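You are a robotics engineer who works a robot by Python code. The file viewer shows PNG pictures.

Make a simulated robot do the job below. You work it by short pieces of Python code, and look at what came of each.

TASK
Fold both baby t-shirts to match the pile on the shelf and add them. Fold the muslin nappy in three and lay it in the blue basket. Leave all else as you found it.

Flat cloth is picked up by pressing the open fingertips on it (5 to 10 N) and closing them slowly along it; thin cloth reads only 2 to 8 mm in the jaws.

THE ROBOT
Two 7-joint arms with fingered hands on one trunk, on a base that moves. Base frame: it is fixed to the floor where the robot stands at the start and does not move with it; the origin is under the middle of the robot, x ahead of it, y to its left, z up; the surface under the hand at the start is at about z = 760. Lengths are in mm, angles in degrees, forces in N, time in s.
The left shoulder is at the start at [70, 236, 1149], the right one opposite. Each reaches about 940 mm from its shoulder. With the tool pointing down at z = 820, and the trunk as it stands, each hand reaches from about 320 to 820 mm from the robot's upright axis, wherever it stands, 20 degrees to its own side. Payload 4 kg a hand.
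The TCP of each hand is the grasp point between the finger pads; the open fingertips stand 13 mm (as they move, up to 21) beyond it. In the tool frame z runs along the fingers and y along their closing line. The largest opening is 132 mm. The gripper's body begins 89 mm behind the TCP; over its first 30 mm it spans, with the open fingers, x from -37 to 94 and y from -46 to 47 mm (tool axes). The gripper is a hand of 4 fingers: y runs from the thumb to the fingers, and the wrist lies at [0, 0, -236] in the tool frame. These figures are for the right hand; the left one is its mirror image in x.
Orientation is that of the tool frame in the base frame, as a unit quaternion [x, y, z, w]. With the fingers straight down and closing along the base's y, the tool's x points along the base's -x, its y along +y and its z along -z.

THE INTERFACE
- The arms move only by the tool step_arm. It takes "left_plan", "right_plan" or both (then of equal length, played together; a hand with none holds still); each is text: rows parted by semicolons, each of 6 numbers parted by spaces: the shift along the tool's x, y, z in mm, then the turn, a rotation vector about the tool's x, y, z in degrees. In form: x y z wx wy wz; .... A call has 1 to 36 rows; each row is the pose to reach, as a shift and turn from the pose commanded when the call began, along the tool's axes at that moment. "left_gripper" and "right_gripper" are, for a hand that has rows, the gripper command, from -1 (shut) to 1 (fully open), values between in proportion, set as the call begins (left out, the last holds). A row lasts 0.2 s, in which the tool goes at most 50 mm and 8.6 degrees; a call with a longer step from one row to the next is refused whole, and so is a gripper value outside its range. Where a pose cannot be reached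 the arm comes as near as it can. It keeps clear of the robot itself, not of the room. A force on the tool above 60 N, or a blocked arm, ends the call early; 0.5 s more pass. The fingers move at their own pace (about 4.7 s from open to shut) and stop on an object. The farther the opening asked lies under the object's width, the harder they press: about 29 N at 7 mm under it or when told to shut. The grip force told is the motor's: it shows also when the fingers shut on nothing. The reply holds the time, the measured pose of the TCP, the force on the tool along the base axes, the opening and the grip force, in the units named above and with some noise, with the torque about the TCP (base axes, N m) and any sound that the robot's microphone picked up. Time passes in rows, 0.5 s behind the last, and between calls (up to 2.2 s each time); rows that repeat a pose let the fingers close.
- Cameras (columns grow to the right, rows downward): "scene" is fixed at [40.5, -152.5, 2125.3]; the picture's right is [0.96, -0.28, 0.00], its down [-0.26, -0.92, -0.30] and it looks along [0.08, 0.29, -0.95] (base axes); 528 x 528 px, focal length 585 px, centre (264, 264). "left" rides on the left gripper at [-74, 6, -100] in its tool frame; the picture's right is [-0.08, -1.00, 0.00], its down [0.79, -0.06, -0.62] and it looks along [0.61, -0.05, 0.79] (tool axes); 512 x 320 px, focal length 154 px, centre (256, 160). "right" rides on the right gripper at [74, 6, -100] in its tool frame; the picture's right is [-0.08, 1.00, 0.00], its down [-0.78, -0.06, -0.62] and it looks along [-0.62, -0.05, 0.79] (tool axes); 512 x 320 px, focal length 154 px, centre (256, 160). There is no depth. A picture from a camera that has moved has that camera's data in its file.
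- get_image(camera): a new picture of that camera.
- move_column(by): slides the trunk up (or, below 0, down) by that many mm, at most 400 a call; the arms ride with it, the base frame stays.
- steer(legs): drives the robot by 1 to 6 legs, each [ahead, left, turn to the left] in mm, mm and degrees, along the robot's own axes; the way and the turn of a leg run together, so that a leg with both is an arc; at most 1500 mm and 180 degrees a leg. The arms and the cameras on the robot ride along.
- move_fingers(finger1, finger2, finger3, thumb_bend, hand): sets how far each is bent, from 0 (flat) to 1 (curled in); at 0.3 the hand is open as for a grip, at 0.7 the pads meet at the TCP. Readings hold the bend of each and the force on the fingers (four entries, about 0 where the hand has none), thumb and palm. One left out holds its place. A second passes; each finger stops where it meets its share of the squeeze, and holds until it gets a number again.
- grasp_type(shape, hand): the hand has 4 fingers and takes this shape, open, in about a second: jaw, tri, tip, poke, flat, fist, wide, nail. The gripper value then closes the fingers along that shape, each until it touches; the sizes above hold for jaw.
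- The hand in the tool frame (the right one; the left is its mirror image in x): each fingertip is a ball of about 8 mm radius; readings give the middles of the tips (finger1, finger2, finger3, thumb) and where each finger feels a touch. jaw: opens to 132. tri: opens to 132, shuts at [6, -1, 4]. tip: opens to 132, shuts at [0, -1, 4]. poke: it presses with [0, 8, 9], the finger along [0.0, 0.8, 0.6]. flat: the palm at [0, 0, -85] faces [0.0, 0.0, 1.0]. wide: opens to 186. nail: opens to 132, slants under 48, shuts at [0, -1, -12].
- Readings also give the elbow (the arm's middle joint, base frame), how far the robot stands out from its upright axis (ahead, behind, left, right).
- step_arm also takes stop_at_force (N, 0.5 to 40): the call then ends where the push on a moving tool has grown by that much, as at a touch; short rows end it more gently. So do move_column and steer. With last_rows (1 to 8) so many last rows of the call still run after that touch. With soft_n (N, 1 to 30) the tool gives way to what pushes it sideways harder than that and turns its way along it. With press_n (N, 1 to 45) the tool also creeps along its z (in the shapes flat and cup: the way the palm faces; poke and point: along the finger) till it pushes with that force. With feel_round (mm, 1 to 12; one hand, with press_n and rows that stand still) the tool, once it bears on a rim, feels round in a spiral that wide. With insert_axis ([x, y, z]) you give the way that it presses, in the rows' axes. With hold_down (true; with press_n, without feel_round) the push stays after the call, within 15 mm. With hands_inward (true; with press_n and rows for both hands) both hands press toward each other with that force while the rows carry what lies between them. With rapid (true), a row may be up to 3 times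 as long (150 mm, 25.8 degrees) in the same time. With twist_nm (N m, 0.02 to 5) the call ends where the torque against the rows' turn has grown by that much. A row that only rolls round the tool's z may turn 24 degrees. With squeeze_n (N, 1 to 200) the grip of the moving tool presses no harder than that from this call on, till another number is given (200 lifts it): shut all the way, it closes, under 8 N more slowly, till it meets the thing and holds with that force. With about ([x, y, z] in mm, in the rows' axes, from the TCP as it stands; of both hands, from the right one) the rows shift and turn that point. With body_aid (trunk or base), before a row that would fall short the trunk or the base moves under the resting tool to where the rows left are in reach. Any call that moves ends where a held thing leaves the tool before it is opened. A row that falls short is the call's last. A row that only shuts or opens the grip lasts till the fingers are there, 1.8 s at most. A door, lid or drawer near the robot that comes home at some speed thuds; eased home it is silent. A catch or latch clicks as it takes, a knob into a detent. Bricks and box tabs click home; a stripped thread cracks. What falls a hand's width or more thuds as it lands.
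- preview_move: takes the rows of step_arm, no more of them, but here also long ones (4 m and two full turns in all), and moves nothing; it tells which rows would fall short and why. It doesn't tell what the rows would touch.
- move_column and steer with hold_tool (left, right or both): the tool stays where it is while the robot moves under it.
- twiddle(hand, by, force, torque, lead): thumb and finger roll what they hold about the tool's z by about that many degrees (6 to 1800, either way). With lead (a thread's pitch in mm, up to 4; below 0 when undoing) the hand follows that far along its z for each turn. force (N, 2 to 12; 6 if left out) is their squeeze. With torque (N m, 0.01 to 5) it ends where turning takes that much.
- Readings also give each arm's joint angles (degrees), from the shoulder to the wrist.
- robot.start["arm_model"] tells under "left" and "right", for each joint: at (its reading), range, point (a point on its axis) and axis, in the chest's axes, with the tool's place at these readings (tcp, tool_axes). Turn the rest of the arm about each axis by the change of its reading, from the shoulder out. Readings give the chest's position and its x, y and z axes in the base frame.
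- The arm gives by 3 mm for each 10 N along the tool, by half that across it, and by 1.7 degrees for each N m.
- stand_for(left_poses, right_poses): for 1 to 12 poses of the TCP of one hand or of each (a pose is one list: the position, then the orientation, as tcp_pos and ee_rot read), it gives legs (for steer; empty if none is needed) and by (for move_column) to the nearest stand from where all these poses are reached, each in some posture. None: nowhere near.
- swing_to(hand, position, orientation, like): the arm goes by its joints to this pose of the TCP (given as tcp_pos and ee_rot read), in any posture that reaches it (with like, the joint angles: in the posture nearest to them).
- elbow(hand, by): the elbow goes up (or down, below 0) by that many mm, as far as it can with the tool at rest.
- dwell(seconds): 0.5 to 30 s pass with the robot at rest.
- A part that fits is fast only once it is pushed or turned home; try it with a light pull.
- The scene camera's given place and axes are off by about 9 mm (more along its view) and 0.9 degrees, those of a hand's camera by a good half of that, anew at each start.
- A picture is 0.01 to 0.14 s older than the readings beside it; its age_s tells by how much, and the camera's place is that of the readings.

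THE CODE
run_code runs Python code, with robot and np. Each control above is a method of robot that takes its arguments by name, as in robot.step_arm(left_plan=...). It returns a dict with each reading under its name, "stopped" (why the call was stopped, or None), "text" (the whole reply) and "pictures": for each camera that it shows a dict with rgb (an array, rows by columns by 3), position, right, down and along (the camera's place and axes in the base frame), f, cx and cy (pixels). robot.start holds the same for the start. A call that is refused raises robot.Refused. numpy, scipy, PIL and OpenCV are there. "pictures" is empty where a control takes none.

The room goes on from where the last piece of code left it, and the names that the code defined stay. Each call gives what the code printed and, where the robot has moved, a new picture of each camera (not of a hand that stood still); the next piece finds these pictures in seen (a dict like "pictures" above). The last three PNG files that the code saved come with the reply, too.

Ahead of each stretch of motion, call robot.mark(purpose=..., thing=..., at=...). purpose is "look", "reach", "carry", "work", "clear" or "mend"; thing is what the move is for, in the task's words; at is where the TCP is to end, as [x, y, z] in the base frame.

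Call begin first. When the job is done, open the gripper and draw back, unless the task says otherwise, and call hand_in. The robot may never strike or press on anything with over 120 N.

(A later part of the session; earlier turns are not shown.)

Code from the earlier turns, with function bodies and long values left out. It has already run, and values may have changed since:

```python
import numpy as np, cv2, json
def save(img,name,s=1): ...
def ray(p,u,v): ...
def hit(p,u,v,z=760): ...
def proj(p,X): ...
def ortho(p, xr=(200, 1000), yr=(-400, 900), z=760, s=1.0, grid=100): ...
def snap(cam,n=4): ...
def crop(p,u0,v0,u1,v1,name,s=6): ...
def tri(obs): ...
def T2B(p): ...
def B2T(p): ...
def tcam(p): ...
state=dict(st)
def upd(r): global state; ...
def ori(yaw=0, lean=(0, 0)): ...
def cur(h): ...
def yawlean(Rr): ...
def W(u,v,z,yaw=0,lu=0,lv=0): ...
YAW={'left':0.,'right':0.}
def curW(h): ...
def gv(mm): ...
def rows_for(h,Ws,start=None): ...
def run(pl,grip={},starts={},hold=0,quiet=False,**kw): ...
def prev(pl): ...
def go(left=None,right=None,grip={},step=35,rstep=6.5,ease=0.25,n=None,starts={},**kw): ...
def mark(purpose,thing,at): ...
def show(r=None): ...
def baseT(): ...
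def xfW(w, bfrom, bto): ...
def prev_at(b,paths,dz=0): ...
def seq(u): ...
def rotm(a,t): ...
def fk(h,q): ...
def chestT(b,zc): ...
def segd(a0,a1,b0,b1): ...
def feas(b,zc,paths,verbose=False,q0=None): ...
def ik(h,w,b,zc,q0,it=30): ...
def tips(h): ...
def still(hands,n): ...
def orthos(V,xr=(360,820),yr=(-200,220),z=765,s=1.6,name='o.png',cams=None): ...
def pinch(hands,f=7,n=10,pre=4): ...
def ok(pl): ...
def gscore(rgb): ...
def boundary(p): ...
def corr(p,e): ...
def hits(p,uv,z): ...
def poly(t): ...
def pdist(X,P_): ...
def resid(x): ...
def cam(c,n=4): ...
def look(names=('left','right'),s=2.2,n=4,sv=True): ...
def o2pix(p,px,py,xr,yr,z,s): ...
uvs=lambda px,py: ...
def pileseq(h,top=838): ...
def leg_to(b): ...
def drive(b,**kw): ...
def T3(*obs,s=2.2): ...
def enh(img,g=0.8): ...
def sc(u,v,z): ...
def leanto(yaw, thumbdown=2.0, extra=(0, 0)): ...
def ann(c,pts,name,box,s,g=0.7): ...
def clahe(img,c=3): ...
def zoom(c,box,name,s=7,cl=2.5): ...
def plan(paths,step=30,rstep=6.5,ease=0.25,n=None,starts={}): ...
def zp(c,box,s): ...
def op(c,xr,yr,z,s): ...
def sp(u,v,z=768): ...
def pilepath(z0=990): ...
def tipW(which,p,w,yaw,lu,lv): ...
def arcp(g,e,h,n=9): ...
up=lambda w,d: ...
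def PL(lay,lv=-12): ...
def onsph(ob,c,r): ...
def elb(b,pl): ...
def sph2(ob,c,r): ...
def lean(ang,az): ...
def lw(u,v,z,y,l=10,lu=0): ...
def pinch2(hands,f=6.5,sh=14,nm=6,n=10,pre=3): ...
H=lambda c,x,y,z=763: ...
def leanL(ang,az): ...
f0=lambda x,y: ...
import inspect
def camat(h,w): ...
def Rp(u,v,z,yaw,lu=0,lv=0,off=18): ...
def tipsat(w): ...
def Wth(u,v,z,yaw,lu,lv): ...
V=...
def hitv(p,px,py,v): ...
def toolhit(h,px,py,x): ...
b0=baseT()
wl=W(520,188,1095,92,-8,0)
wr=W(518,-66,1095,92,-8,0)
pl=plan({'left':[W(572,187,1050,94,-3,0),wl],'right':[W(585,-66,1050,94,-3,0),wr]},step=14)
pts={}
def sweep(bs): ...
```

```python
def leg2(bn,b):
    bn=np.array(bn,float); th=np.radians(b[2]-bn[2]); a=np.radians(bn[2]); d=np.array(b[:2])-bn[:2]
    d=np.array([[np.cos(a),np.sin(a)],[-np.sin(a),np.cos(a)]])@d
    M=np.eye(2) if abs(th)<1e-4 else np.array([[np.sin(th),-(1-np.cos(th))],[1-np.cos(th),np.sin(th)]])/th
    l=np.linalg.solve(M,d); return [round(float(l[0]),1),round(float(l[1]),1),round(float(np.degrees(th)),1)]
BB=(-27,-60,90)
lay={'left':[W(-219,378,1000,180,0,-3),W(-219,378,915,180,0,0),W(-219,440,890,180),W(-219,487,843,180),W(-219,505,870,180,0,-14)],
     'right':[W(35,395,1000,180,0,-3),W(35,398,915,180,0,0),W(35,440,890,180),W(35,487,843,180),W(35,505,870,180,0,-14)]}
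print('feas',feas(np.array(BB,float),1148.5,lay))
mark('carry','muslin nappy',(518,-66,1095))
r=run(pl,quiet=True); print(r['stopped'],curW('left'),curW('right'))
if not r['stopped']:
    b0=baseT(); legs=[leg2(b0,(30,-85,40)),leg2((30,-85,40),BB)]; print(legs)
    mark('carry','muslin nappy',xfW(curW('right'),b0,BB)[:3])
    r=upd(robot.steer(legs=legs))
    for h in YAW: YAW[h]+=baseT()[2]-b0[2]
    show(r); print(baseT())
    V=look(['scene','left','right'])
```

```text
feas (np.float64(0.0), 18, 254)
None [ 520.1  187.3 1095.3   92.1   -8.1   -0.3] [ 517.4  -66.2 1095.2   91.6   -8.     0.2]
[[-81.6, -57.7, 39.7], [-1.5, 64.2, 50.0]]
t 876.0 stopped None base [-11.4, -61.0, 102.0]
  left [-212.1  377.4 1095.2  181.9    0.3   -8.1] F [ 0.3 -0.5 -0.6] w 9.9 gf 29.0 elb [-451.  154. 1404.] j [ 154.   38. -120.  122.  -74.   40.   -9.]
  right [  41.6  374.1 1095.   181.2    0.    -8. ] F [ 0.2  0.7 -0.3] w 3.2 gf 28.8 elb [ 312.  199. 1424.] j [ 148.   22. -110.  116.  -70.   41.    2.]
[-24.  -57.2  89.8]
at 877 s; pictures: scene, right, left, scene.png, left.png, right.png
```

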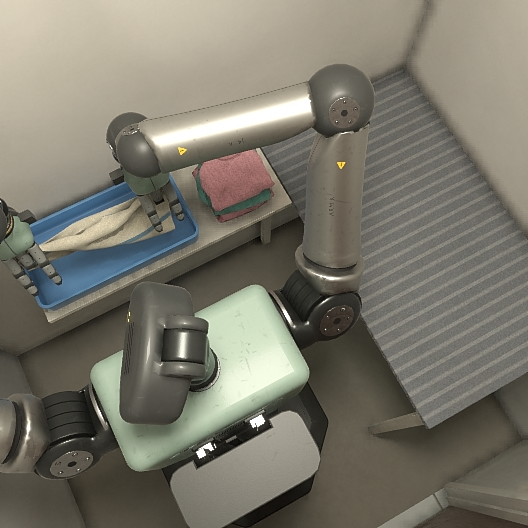

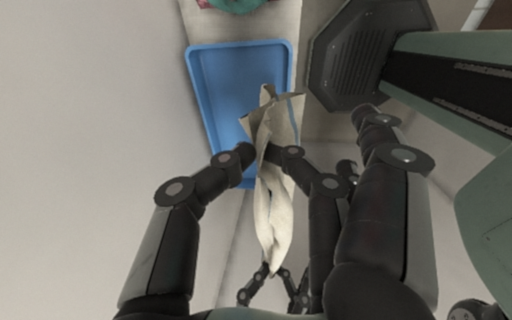

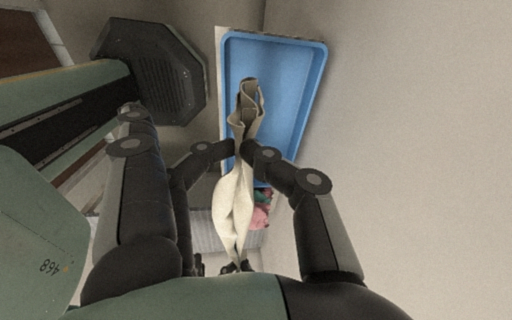

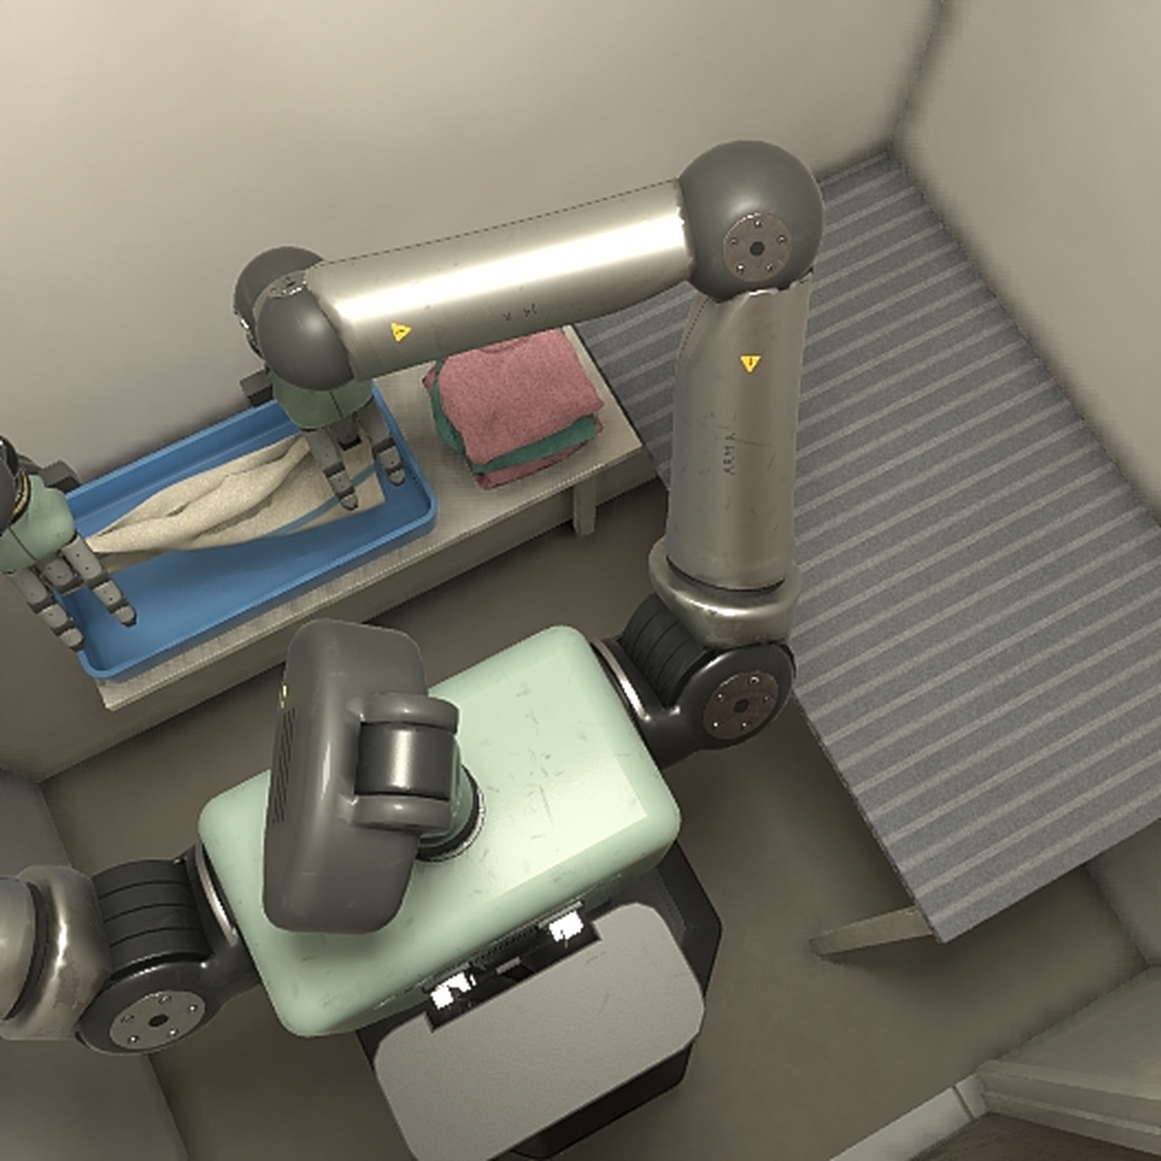

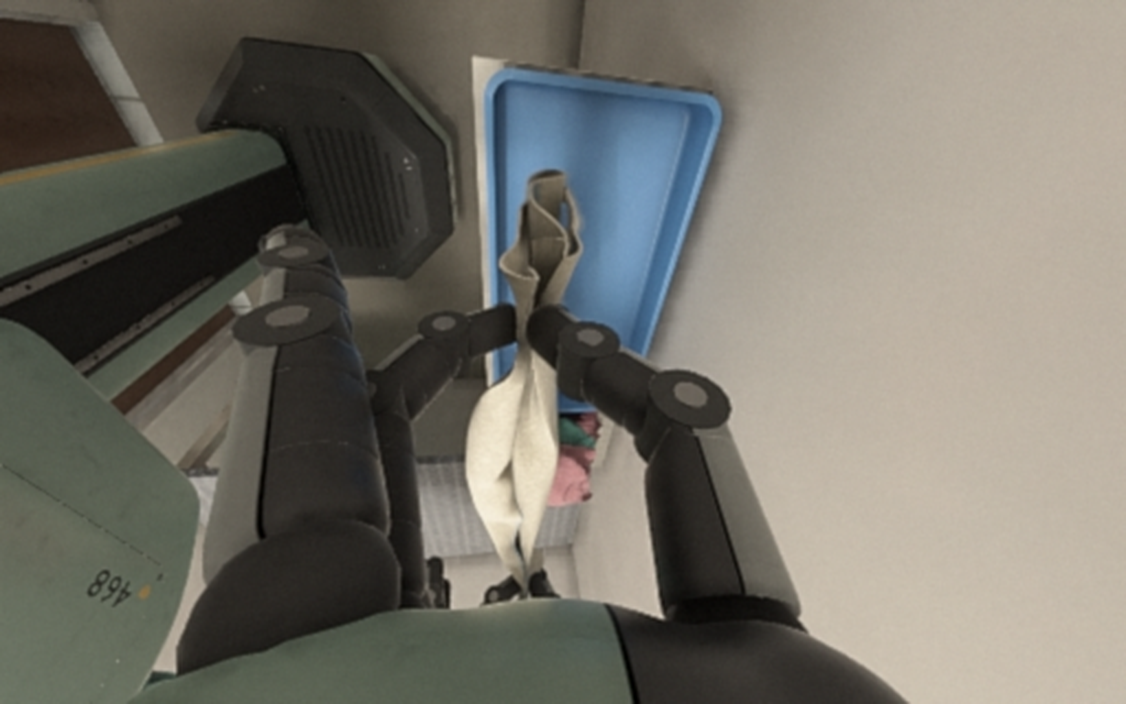

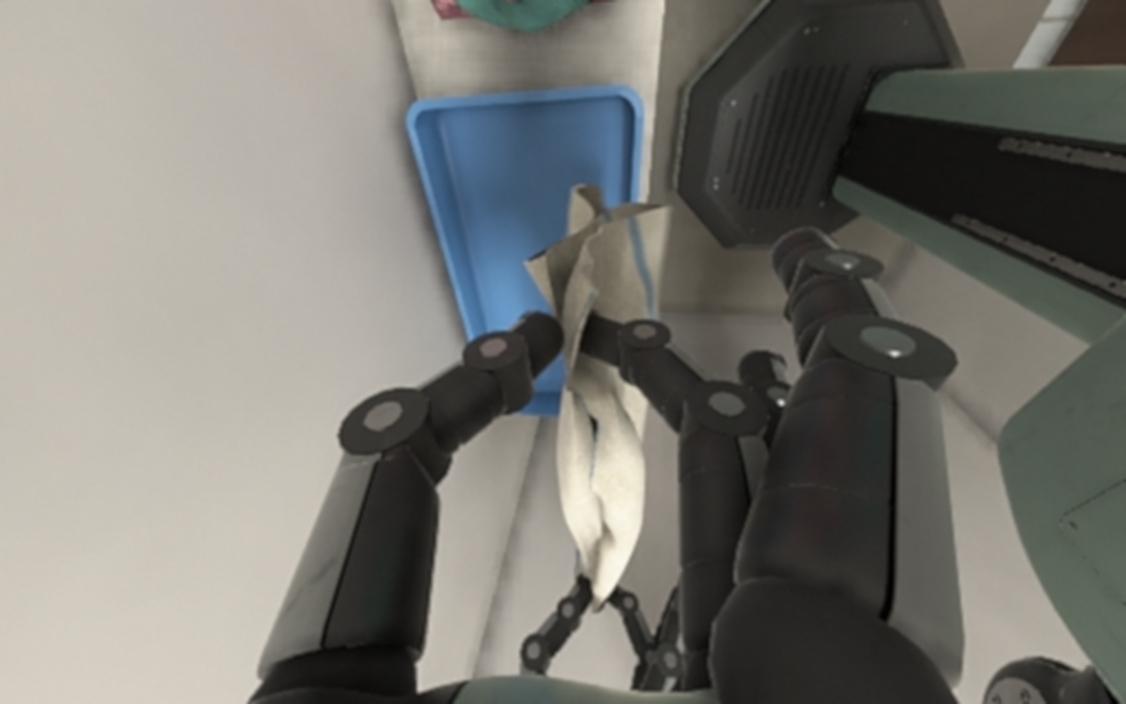

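```python
save(np.hstack([clahe(ortho(V[c],(-340,160),(280,600),865,1.8,50),1.5) for c in ('left','right')]),'o1.png',1)
save(np.hstack([clahe(ortho(V[c],(-340,160),(280,600),810,1.8,50),1.5) for c in ('left','right')]),'o2.png',1)
print('corner R',tri([(V['right'],668/2.2,206/2.2),(V['scene'],384/2.2,502/2.2)]))
zoom('right',(225,70,320,200),'zr.png',7)
```

```text
corner R (array([ 51.8, 328.3, 986.6]), [1.4, 1.4])
at 877 s; pictures: o1.png, o2.png, zr.png
```

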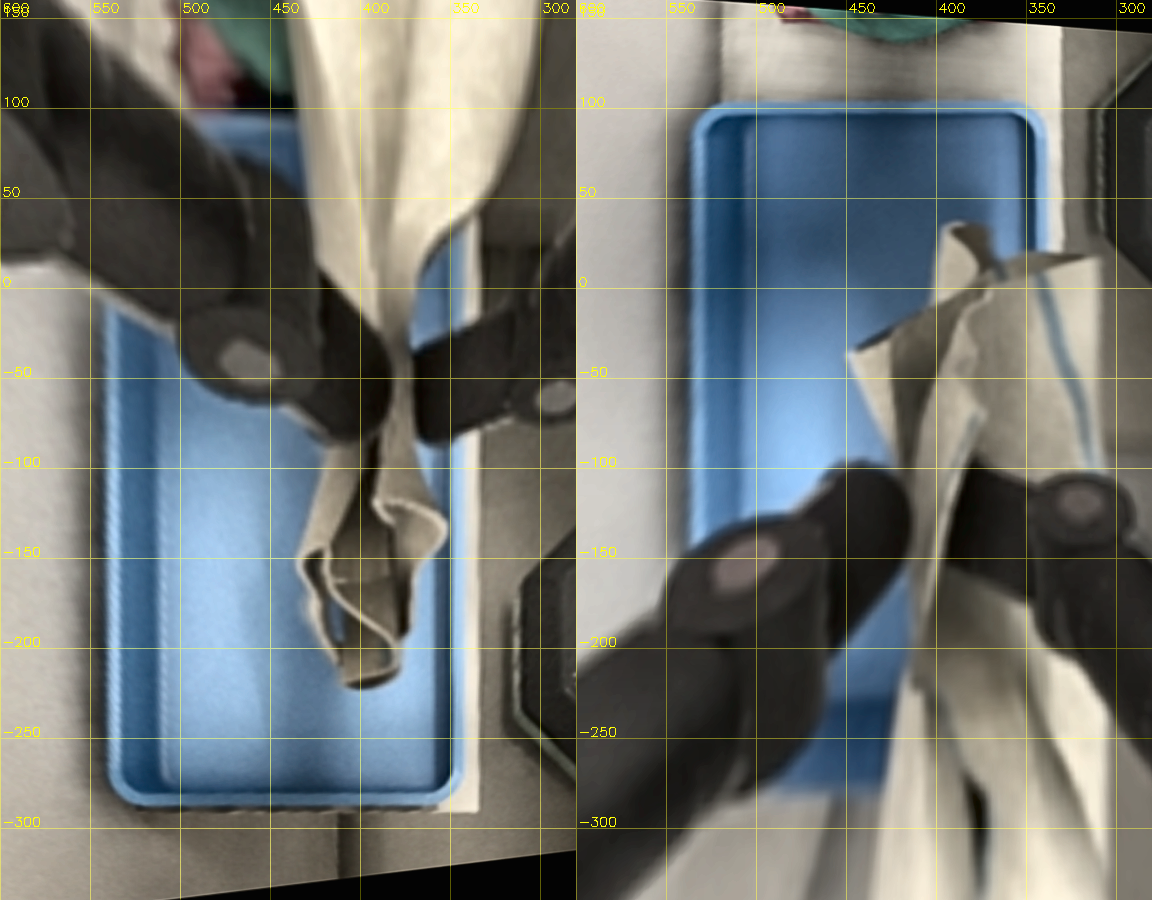

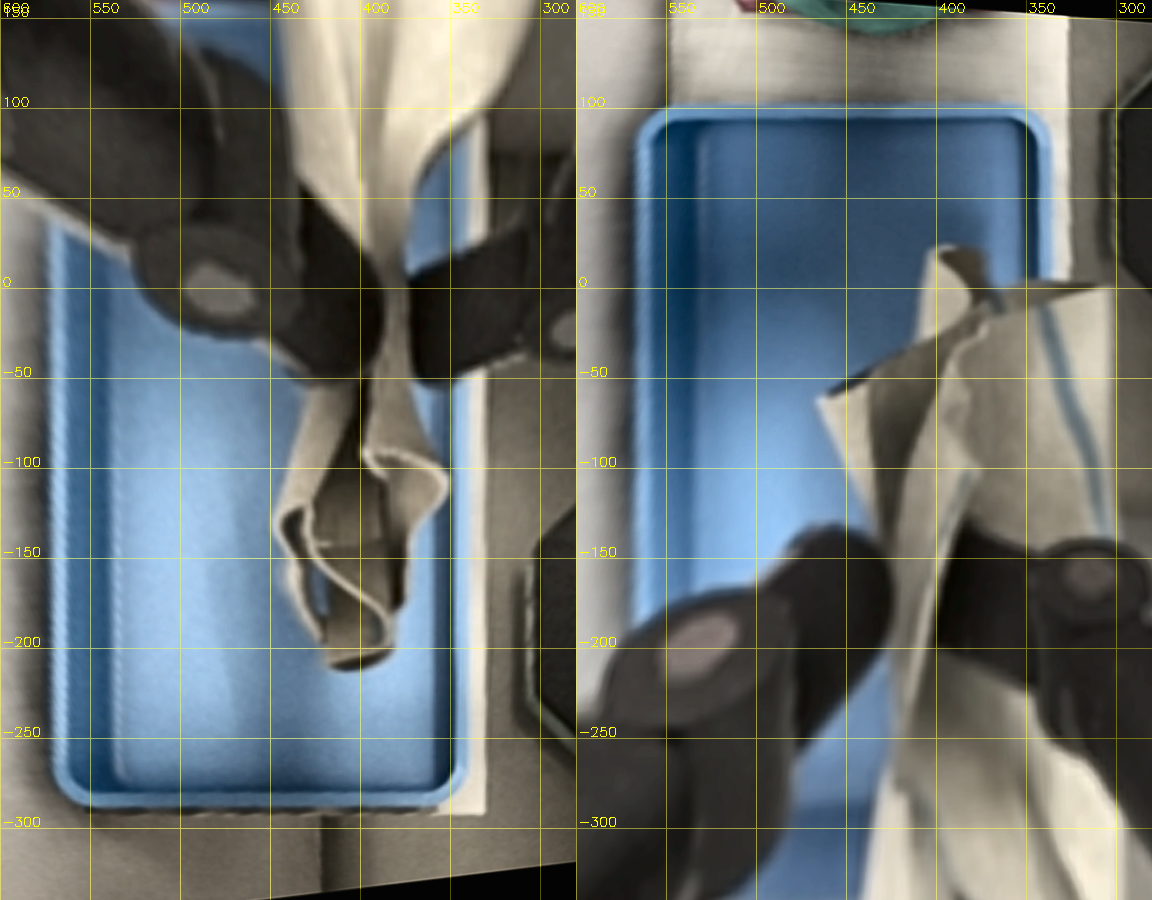

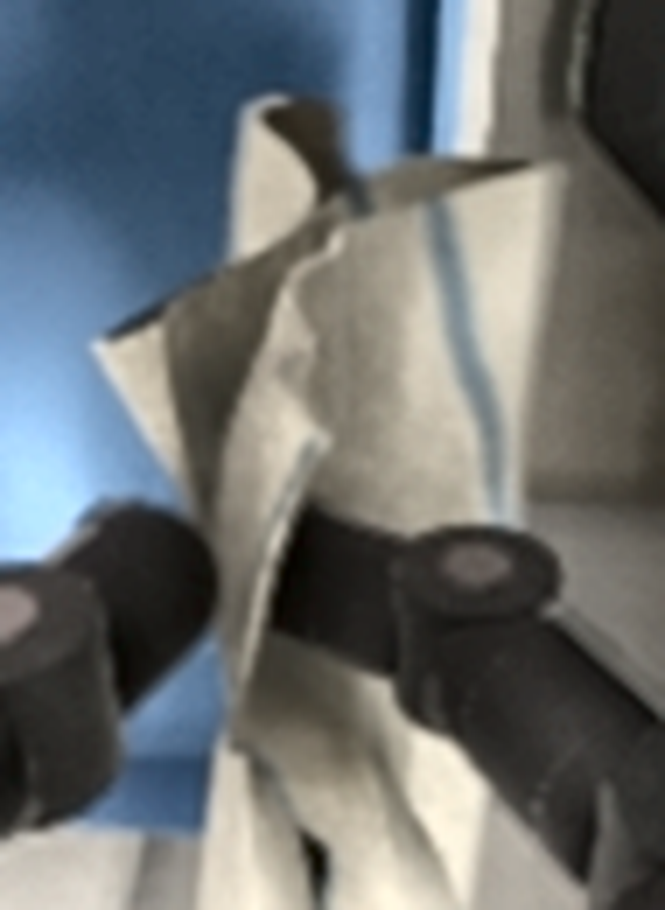

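```python
save(clahe(ortho(V['scene'],(-280,100),(280,480),985,3,20),2).transpose(1,0,2)[:,::-1].copy(),'o1.png',1)
for px in ((384,502),(330,522),(280,537),(230,548),(110,570)): print(px,[hit(V['scene'],px[0]/2.2,px[1]/2.2,z).round(0) for z in (970,985,1000)])
for px in ((668,206),(660,260),(658,315)):
    o,d=ray(V['right'],px[0]/2.2,px[1]/2.2); print('R',px,[(o+d*(z-o[2])/d[2]).round(0) for z in (970,985,1000)])
for px in ((548,172),(575,205),(582,245),(557,380),(557,470)):
    o,d=ray(V['left'],px[0]/2.2,px[1]/2.2); print('L',px,[(o+d*(z-o[2])/d[2]).round(0) for z in (970,985,1000)])
```

```text
(384, 502) [array([ 51., 336., 970.]), array([ 51., 330., 985.]), array([  50.,  323., 1000.])]
(330, 522) [array([ -3., 342., 970.]), array([ -3., 335., 985.]), array([  -3.,  329., 1000.])]
(280, 537) [array([-52., 350., 970.]), array([-51., 344., 985.]), array([ -51.,  337., 1000.])]
(230, 548) [array([-99., 363., 970.]), array([-97., 356., 985.]), array([ -96.,  349., 1000.])]
(110, 570) [array([-208.,  396.,  970.]), array([-205.,  389.,  985.]), array([-203.,  381., 1000.])]
R (668, 206) [array([ 48., 325., 970.]), array([ 53., 327., 985.]), array([  57.,  329., 1000.])]
R (660, 260) [array([ 14., 326., 970.]), array([ 21., 328., 985.]), array([  28.,  330., 1000.])]
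R (658, 315) [array([-29., 322., 970.]), array([-19., 325., 985.]), array([  -9.,  327., 1000.])]
L (548, 172) [array([-241.,  382.,  970.]), array([-244.,  380.,  985.]), array([-247.,  379., 1000.])]
L (575, 205) [array([-224.,  401.,  970.]), array([-228.,  398.,  985.]), array([-232.,  395., 1000.])]
L (582, 245) [array([-198.,  409.,  970.]), array([-204.,  405.,  985.]), array([-209.,  402., 1000.])]
L (557, 380) [array([-71., 404., 970.]), array([-85., 400., 985.]), array([-100.,  397., 1000.])]
L (557, 470) [array([ 76., 417., 970.]), array([ 52., 413., 985.]), array([  28.,  409., 1000.])]
at 877 s; pictures: o1.png
```

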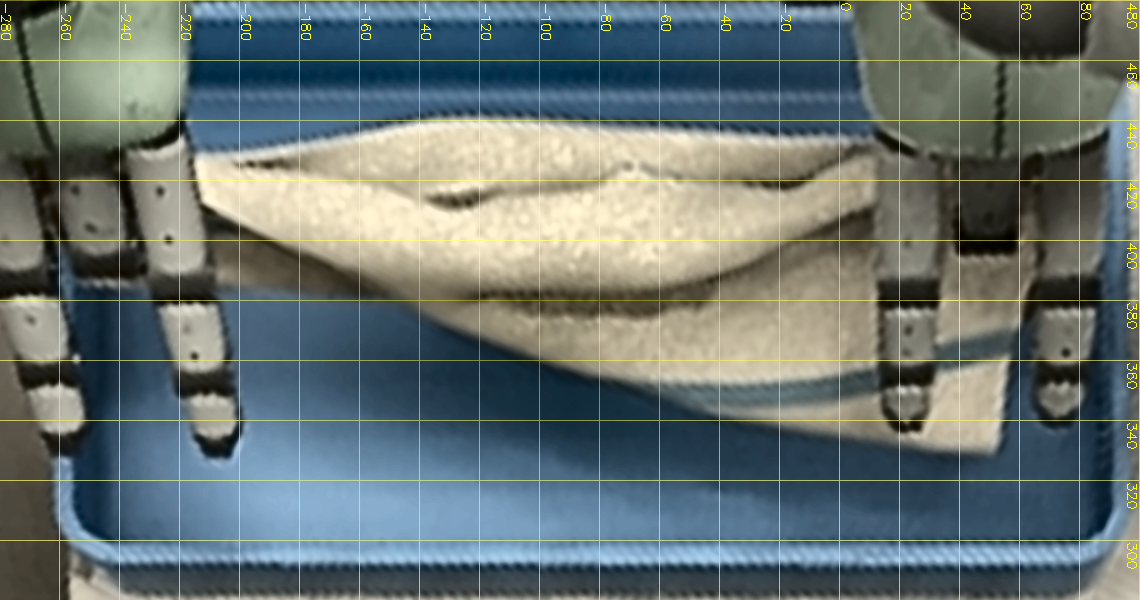

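```python
mark('carry','muslin nappy',(35,488,848))
pl=plan({'left':[W(-214,372,1030,182,0,-4),W(-215,366,975,184,0,-1),W(-215,362,942,184,0,0)],
         'right':[W(37,404,1030,183,0,-4),W(34,412,975,184,0,-1),W(34,409,942,184,0,0)]},step=16)
print(len(pl['left']),ok(pl))
if ok(pl):
    r=run(pl); V=look(['scene','left','right'])
```

```text
14 True
t 880.1 stopped None base [-11.4, -61.0, 102.0]
  left [-214.7  361.7  941.6  183.8   -0.4   -0.1] F [-0.1 -0.3  0. ] w 9.9 gf 29.3 elb [-459.  224. 1343.] j [ 136.   39. -125.  129.  -65.   24.   -1.]
  right [ 33.8 408.9 942.1 184.1  -0.3  -0.3] F [ 0.3  0.3 -0.3] w 3.2 gf 29.0 elb [ 285.  286. 1351.] j [ 129.   17. -118.  112.  -62.   28.   -2.]
["left joints allow a turn about the tool's z of: [170.0, -170.0]", "right joints allow a turn about the tool's z of: [180.0, -180.0]"]
at 880 s; pictures: scene, right, left, scene.png, left.png, right.png
```

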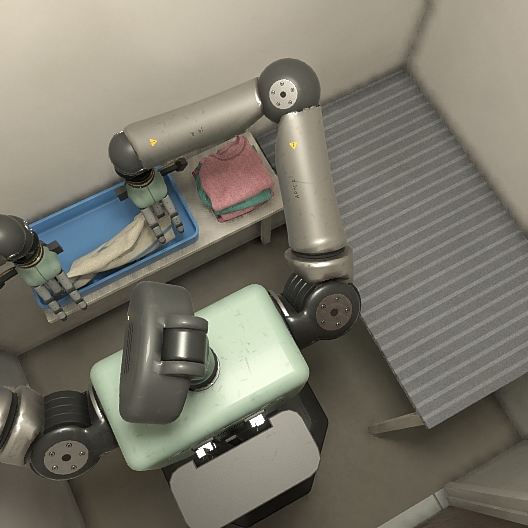

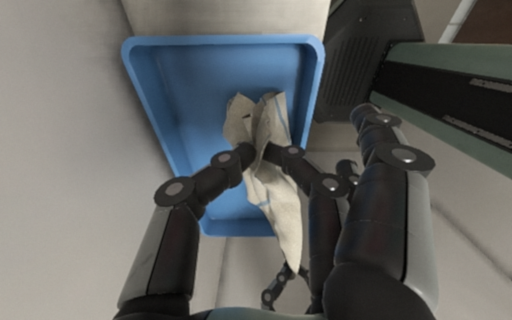

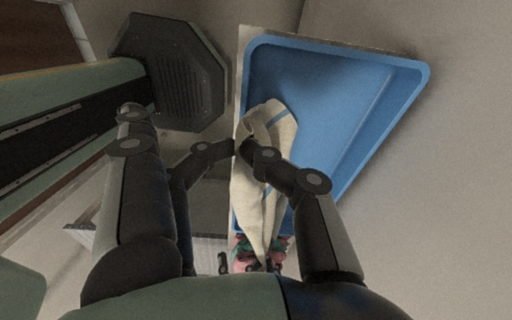

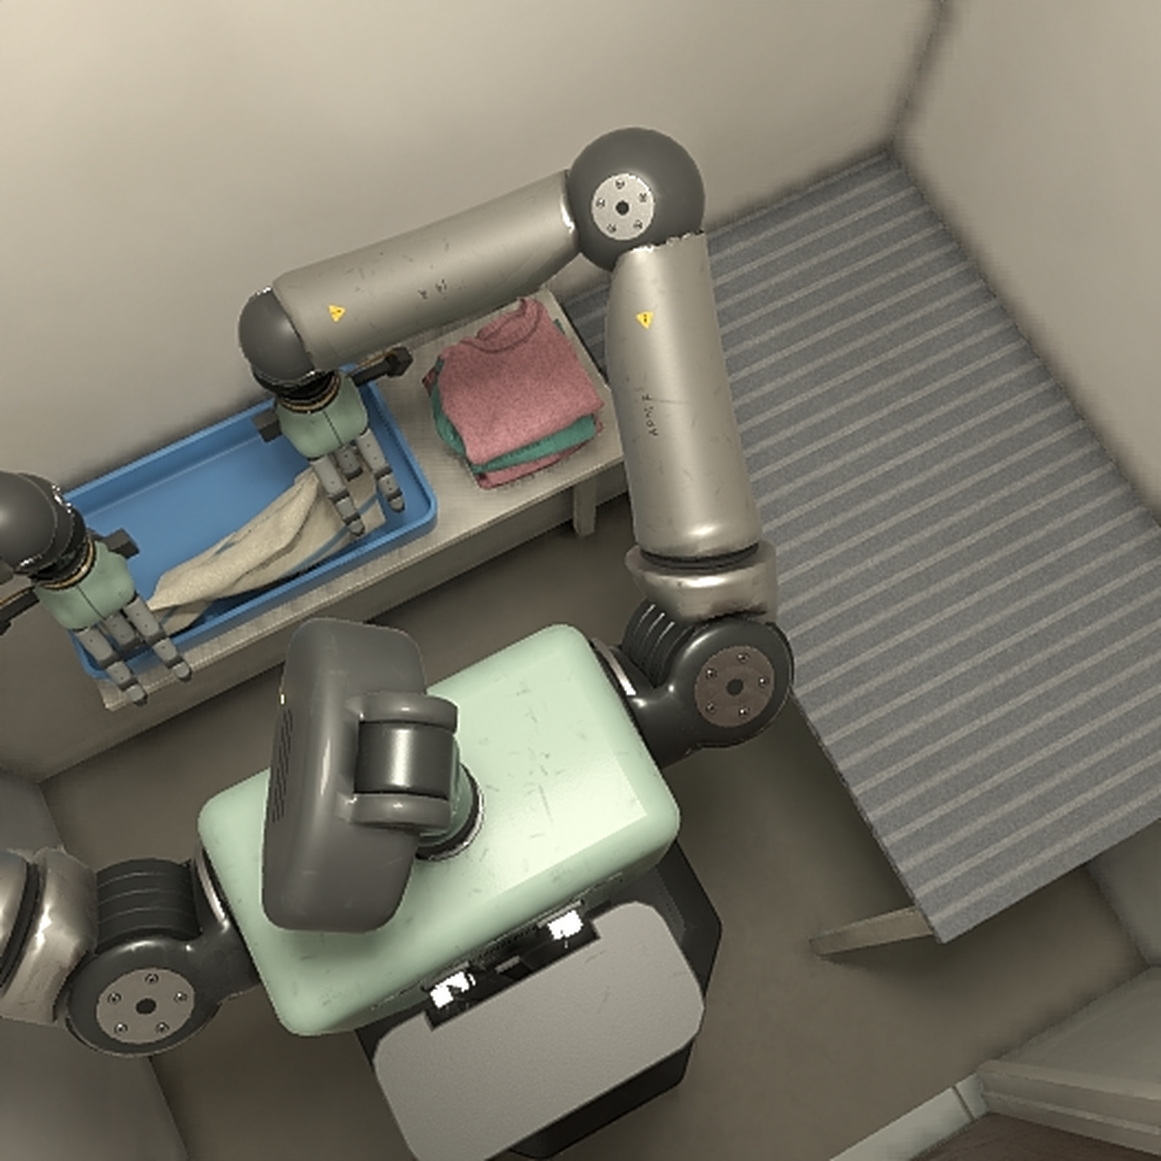

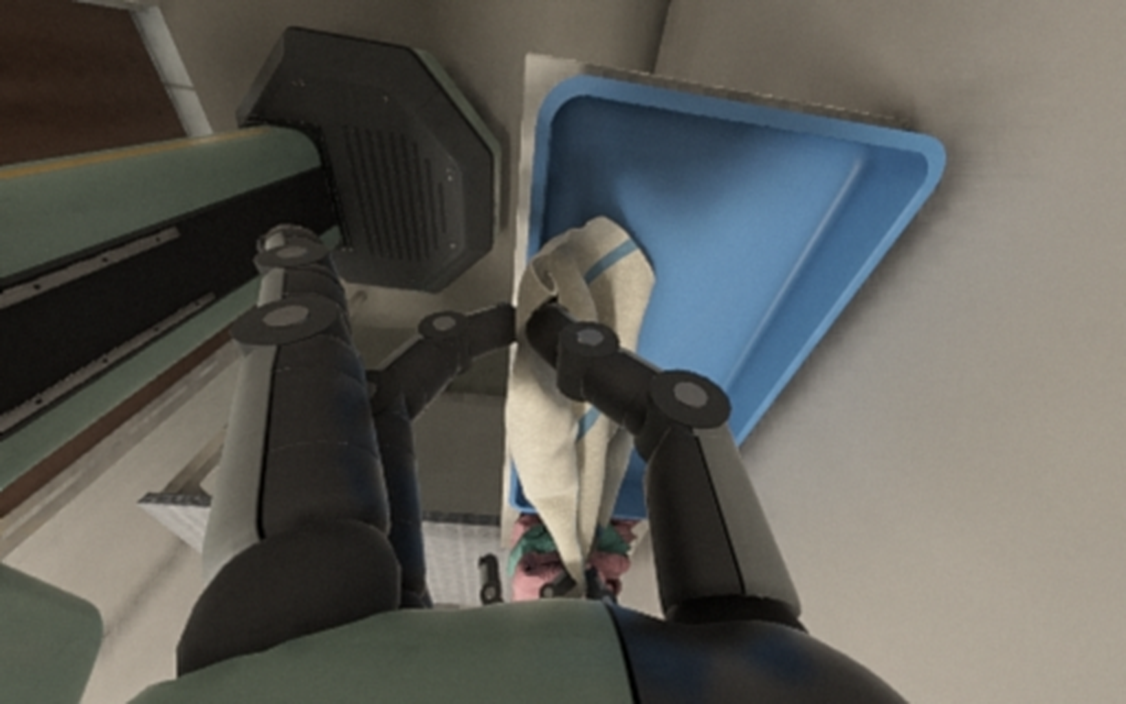

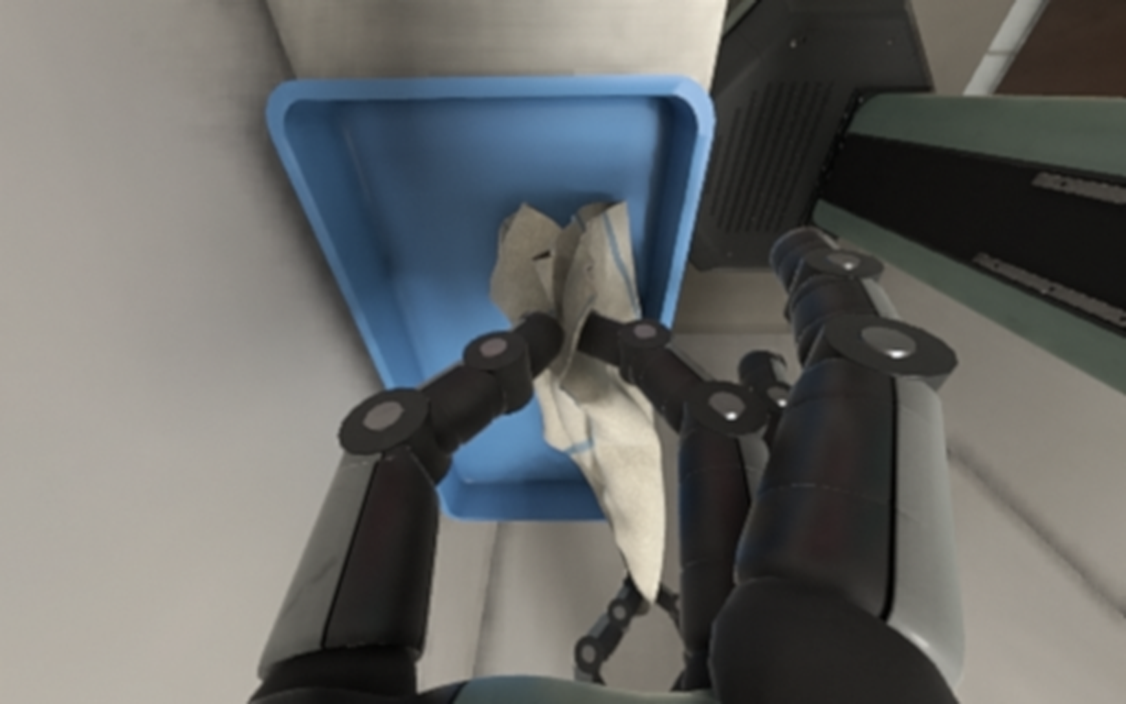

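```python
zoom('left',(215,85,315,275),'zl.png',6); zoom('right',(210,80,315,285),'zr.png',5.5)
save(clahe(ortho(V['scene'],(-300,120),(320,560),840,2.8,20),2).transpose(1,0,2)[:,::-1].copy(),'o1.png',1)
print(np.round(state['left_fingertips'],0),state['left_finger forces'])
```

```text
[[-23.  85.   0.]
 [ -0.  22.   3.]
 [ 23.  86.   0.]
 [  0.   3.   0.]] [0.1, 0.0, 0.0, 0.0, 0.0, 0.0]
at 880 s; pictures: zl.png, zr.png, o1.png
```

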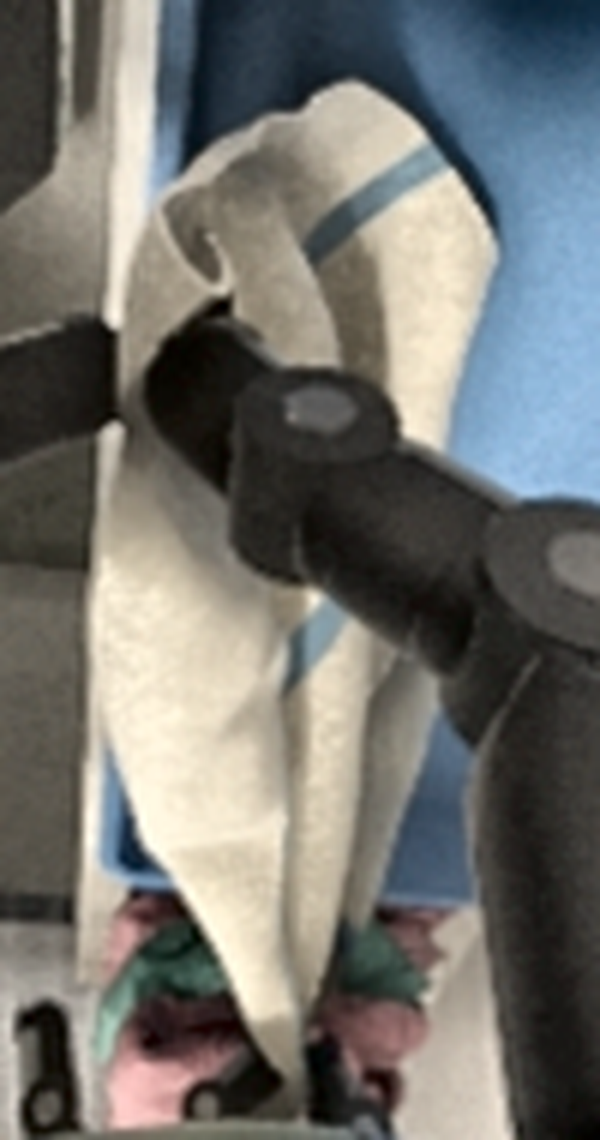

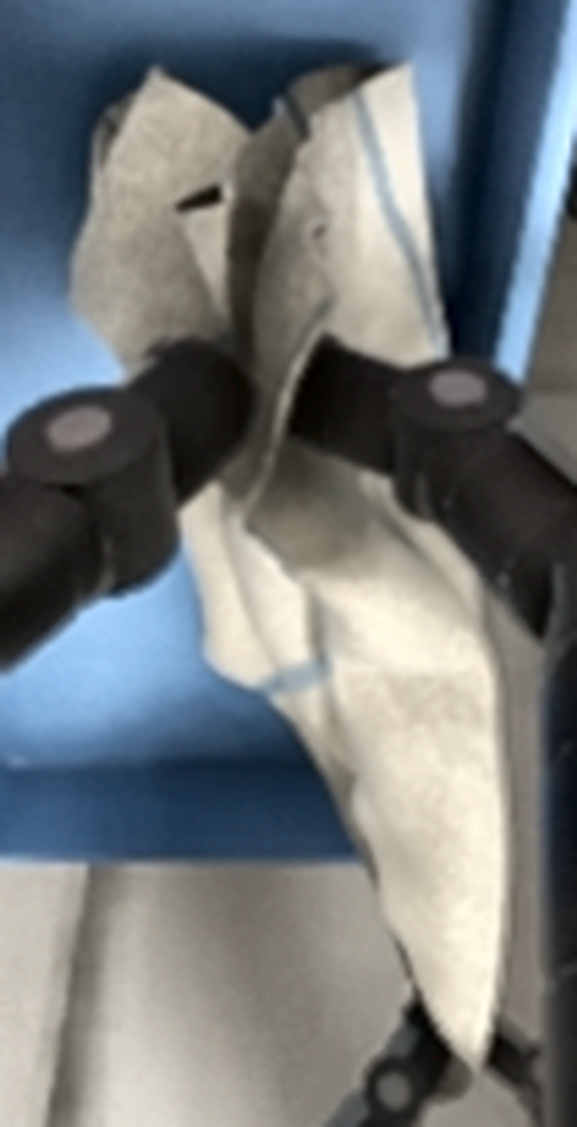

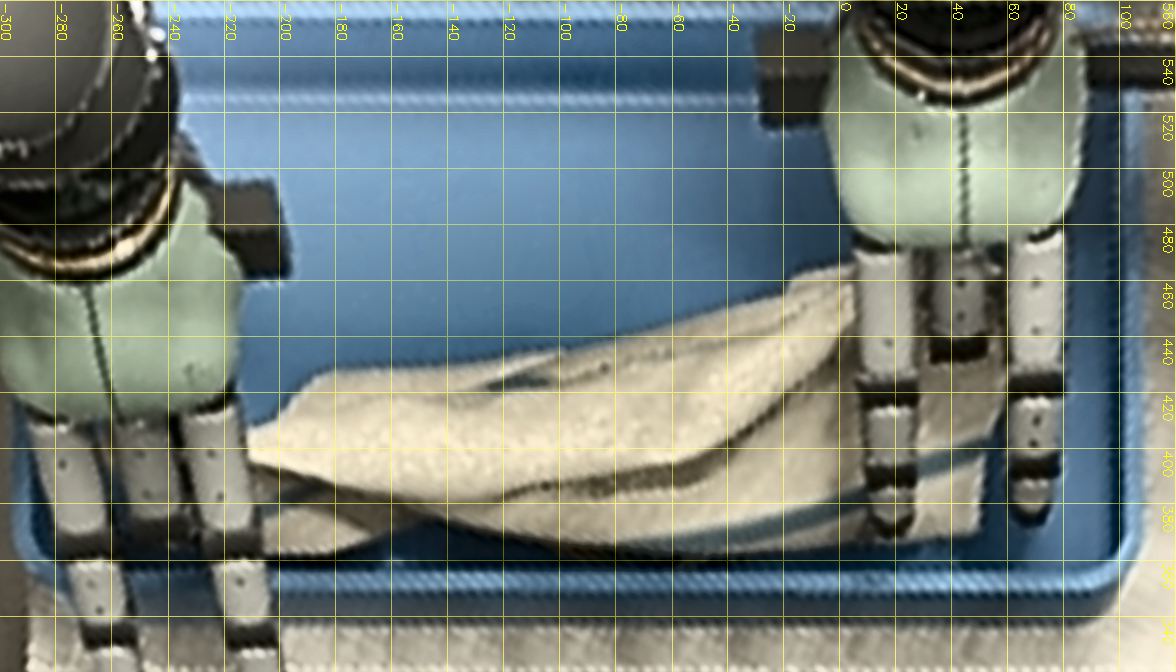

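```python
b=baseT()
for (ul,zl,ln) in [(-170,1300,58),(-200,1300,58),(-150,1300,60),(-200,1280,62)]:
    P={'left':[W(-212,390,1075,183,0,-7),W((ul-212)/2,418,1215,182,0,-17),W(ul,430,zl,182,0,-26)],
       'right':[W(28,412,1025,182,9,-5),W((ul-212)/2+168,425,1038,178,33,-9),W(ul+27,430,zl-247,174,ln,-12)]}
    pl=plan(P,step=24,rstep=5)
    print(ul,zl,ln,len(pl['left']),feas(b,1148.5,pl),ok(pl),elb(b,pl),np.linalg.norm(pl['left'][:,:3]-pl['right'][:,:3],axis=1).round()[[0,5,10,15,-1]])
```

```text
-170 1300 58 23 (np.float64(0.1), 1, 253) True {'left': (np.float64(93.0), np.float64(221.0), array([-364.,   93., 1471.]), 1), 'right': (np.float64(238.0), np.float64(309.0), array([ 391.,  309., 1164.]), 24)} [253. 248. 245. 244. 248.]
-200 1300 58 24 (np.float64(0.1), 0, 253) True {'left': (np.float64(88.0), np.float64(221.0), array([-383.,   88., 1466.]), 0), 'right': (np.float64(238.0), np.float64(322.0), array([ 366.,  322., 1175.]), 25)} [253. 248. 245. 244. 248.]
-150 1300 60 24 (np.float64(0.1), 2, 253) True {'left': (np.float64(97.0), np.float64(221.0), array([-350.,   97., 1474.]), 2), 'right': (np.float64(238.0), np.float64(297.0), array([ 410.,  297., 1137.]), 23)} [253. 248. 245. 244. 248.]
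-200 1280 62 24 (np.float64(0.1), 2, 253) True {'left': (np.float64(94.0), np.float64(221.0), array([-396.,   94., 1459.]), 2), 'right': (np.float64(238.0), np.float64(318.0), array([ 373.,  318., 1121.]), 25)} [253. 248. 245. 244. 248.]
at 880 s; pictures: scene
```

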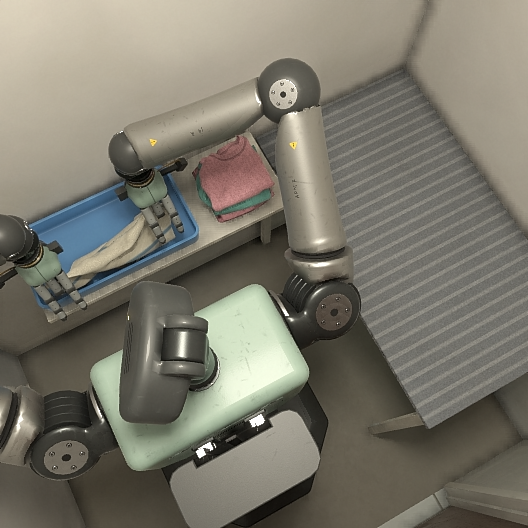

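```python
print(state['trunk travel left (down, up)'],state['chest position'])
def elb2(b,zc,pl):
    out={}
    for h,p in pl.items():
        q=np.array(state[h+'_joint angles']); E=[]; mgm=999
        for w in p:
            q,e,a,mg,pts=ik(h,w,b,zc,q,it=30); E.append(pts[3]); mgm=min(mgm,mg.min())
        E=np.array(E); out[h]=(E.min(0).round(),E.max(0).round(),round(mgm))
    return out
st={h:curW(h)+np.array([0,0,160,0,0,0]) for h in ('left','right')}
ul,zl=-170,1310
P={'left':[W(-205,392,1190,183,0,-4),W(-188,418,1270,182,0,-9),W(ul,430,zl,182,0,-12)],
   'right':[W(28,415,1100,182,15,-4),W(-45,426,1072,178,38,-8),W(ul+27,430,zl-247,174,58,-12)]}
pl=plan(P,step=22,rstep=5,starts=st)
print(len(pl['left']),feas(b,1308.5,pl),elb2(b,1308.5,pl),np.linalg.norm(pl['left'][:,:3]-pl['right'][:,:3],axis=1).round())
zl_={'left':[W(-220,375,1230,180,0,-8),W(-220,520,1060,180,0,-22),W(-220,370,930,180,0,0),W(-220,488,848,180,0,0)],
     'right':[W(36,375,1230,180,0,-8),W(36,520,1060,180,0,-22),W(36,370,930,180,0,0),W(36,488,848,180,0,0)]}
print(feas(b,1308.5,zl_),elb2(b,1308.5,zl_))
```

```text
[-627.0, 313.0] [-14.0, -57.9, 1148.2]
18 (np.float64(0.0), 13, 253) {'left': (array([-456.,  155., 1505.]), array([-386.,  222., 1600.]), 13), 'right': (array([ 281.,  277., 1204.]), array([ 415.,  295., 1519.]), 25)} [252. 251. 250. 249. 249. 250. 251. 249. 247. 245. 245. 244. 244. 245. 246. 247. 248. 248.]
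(np.float64(0.0), 14, 256) {'left': (array([-459.,  152., 1302.]), array([-406.,  328., 1561.]), 14), 'right': (array([ 246.,  197., 1300.]), array([ 300.,  357., 1590.]), 21)}
at 880 s; pictures: none, as the robot has not moved
```

```python
mark('mend','muslin nappy',(-143,430,1063))
r=upd(robot.move_column(by=160)); print(r['stopped'],curW('left'),curW('right'),state['chest position'])
V=look(['left'],sv=False); zoom('left',(200,60,330,280),'zl0.png',4.5)
pl=plan(P,step=20,rstep=5)
print(len(pl['left']),ok(pl))
if not r['stopped'] and ok(pl):
    r=run(pl,hold=3); V=look(['left','right'])
```

```text
None [-215.1  362.4 1101.1  183.8   -0.2   -0.1] [  33.8  409.1 1101.5  184.1    0.     0.2] [-14.7, -57.1, 1306.9]
20 True
t 888.5 stopped None base [-11.4, -61.0, 102.0]
  left [-169.4  430.2 1310.4  182.4    0.1  -11.9] F [-0.3 -0.4 -1.6] w 9.9 gf 28.8 elb [-394.  167. 1591.] j [ 154.   27. -119.  107.  -75.   42.  -14.]
  right [-143.3  430.4 1063.9  174.    58.   -12.3] F [0.6 0.5 0.4] w 3.2 gf 29.7 elb [ 380.  316. 1323.] j [  95.   34. -113.  117.  -11.   -6.   -9.]
["left joints allow a turn about the tool's z of: [160.0, -180.0]", "right joints allow a turn about the tool's z of: [190.0, -170.0]"]
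at 889 s; pictures: scene, right, left, zl0.png, left.png, right.png
```

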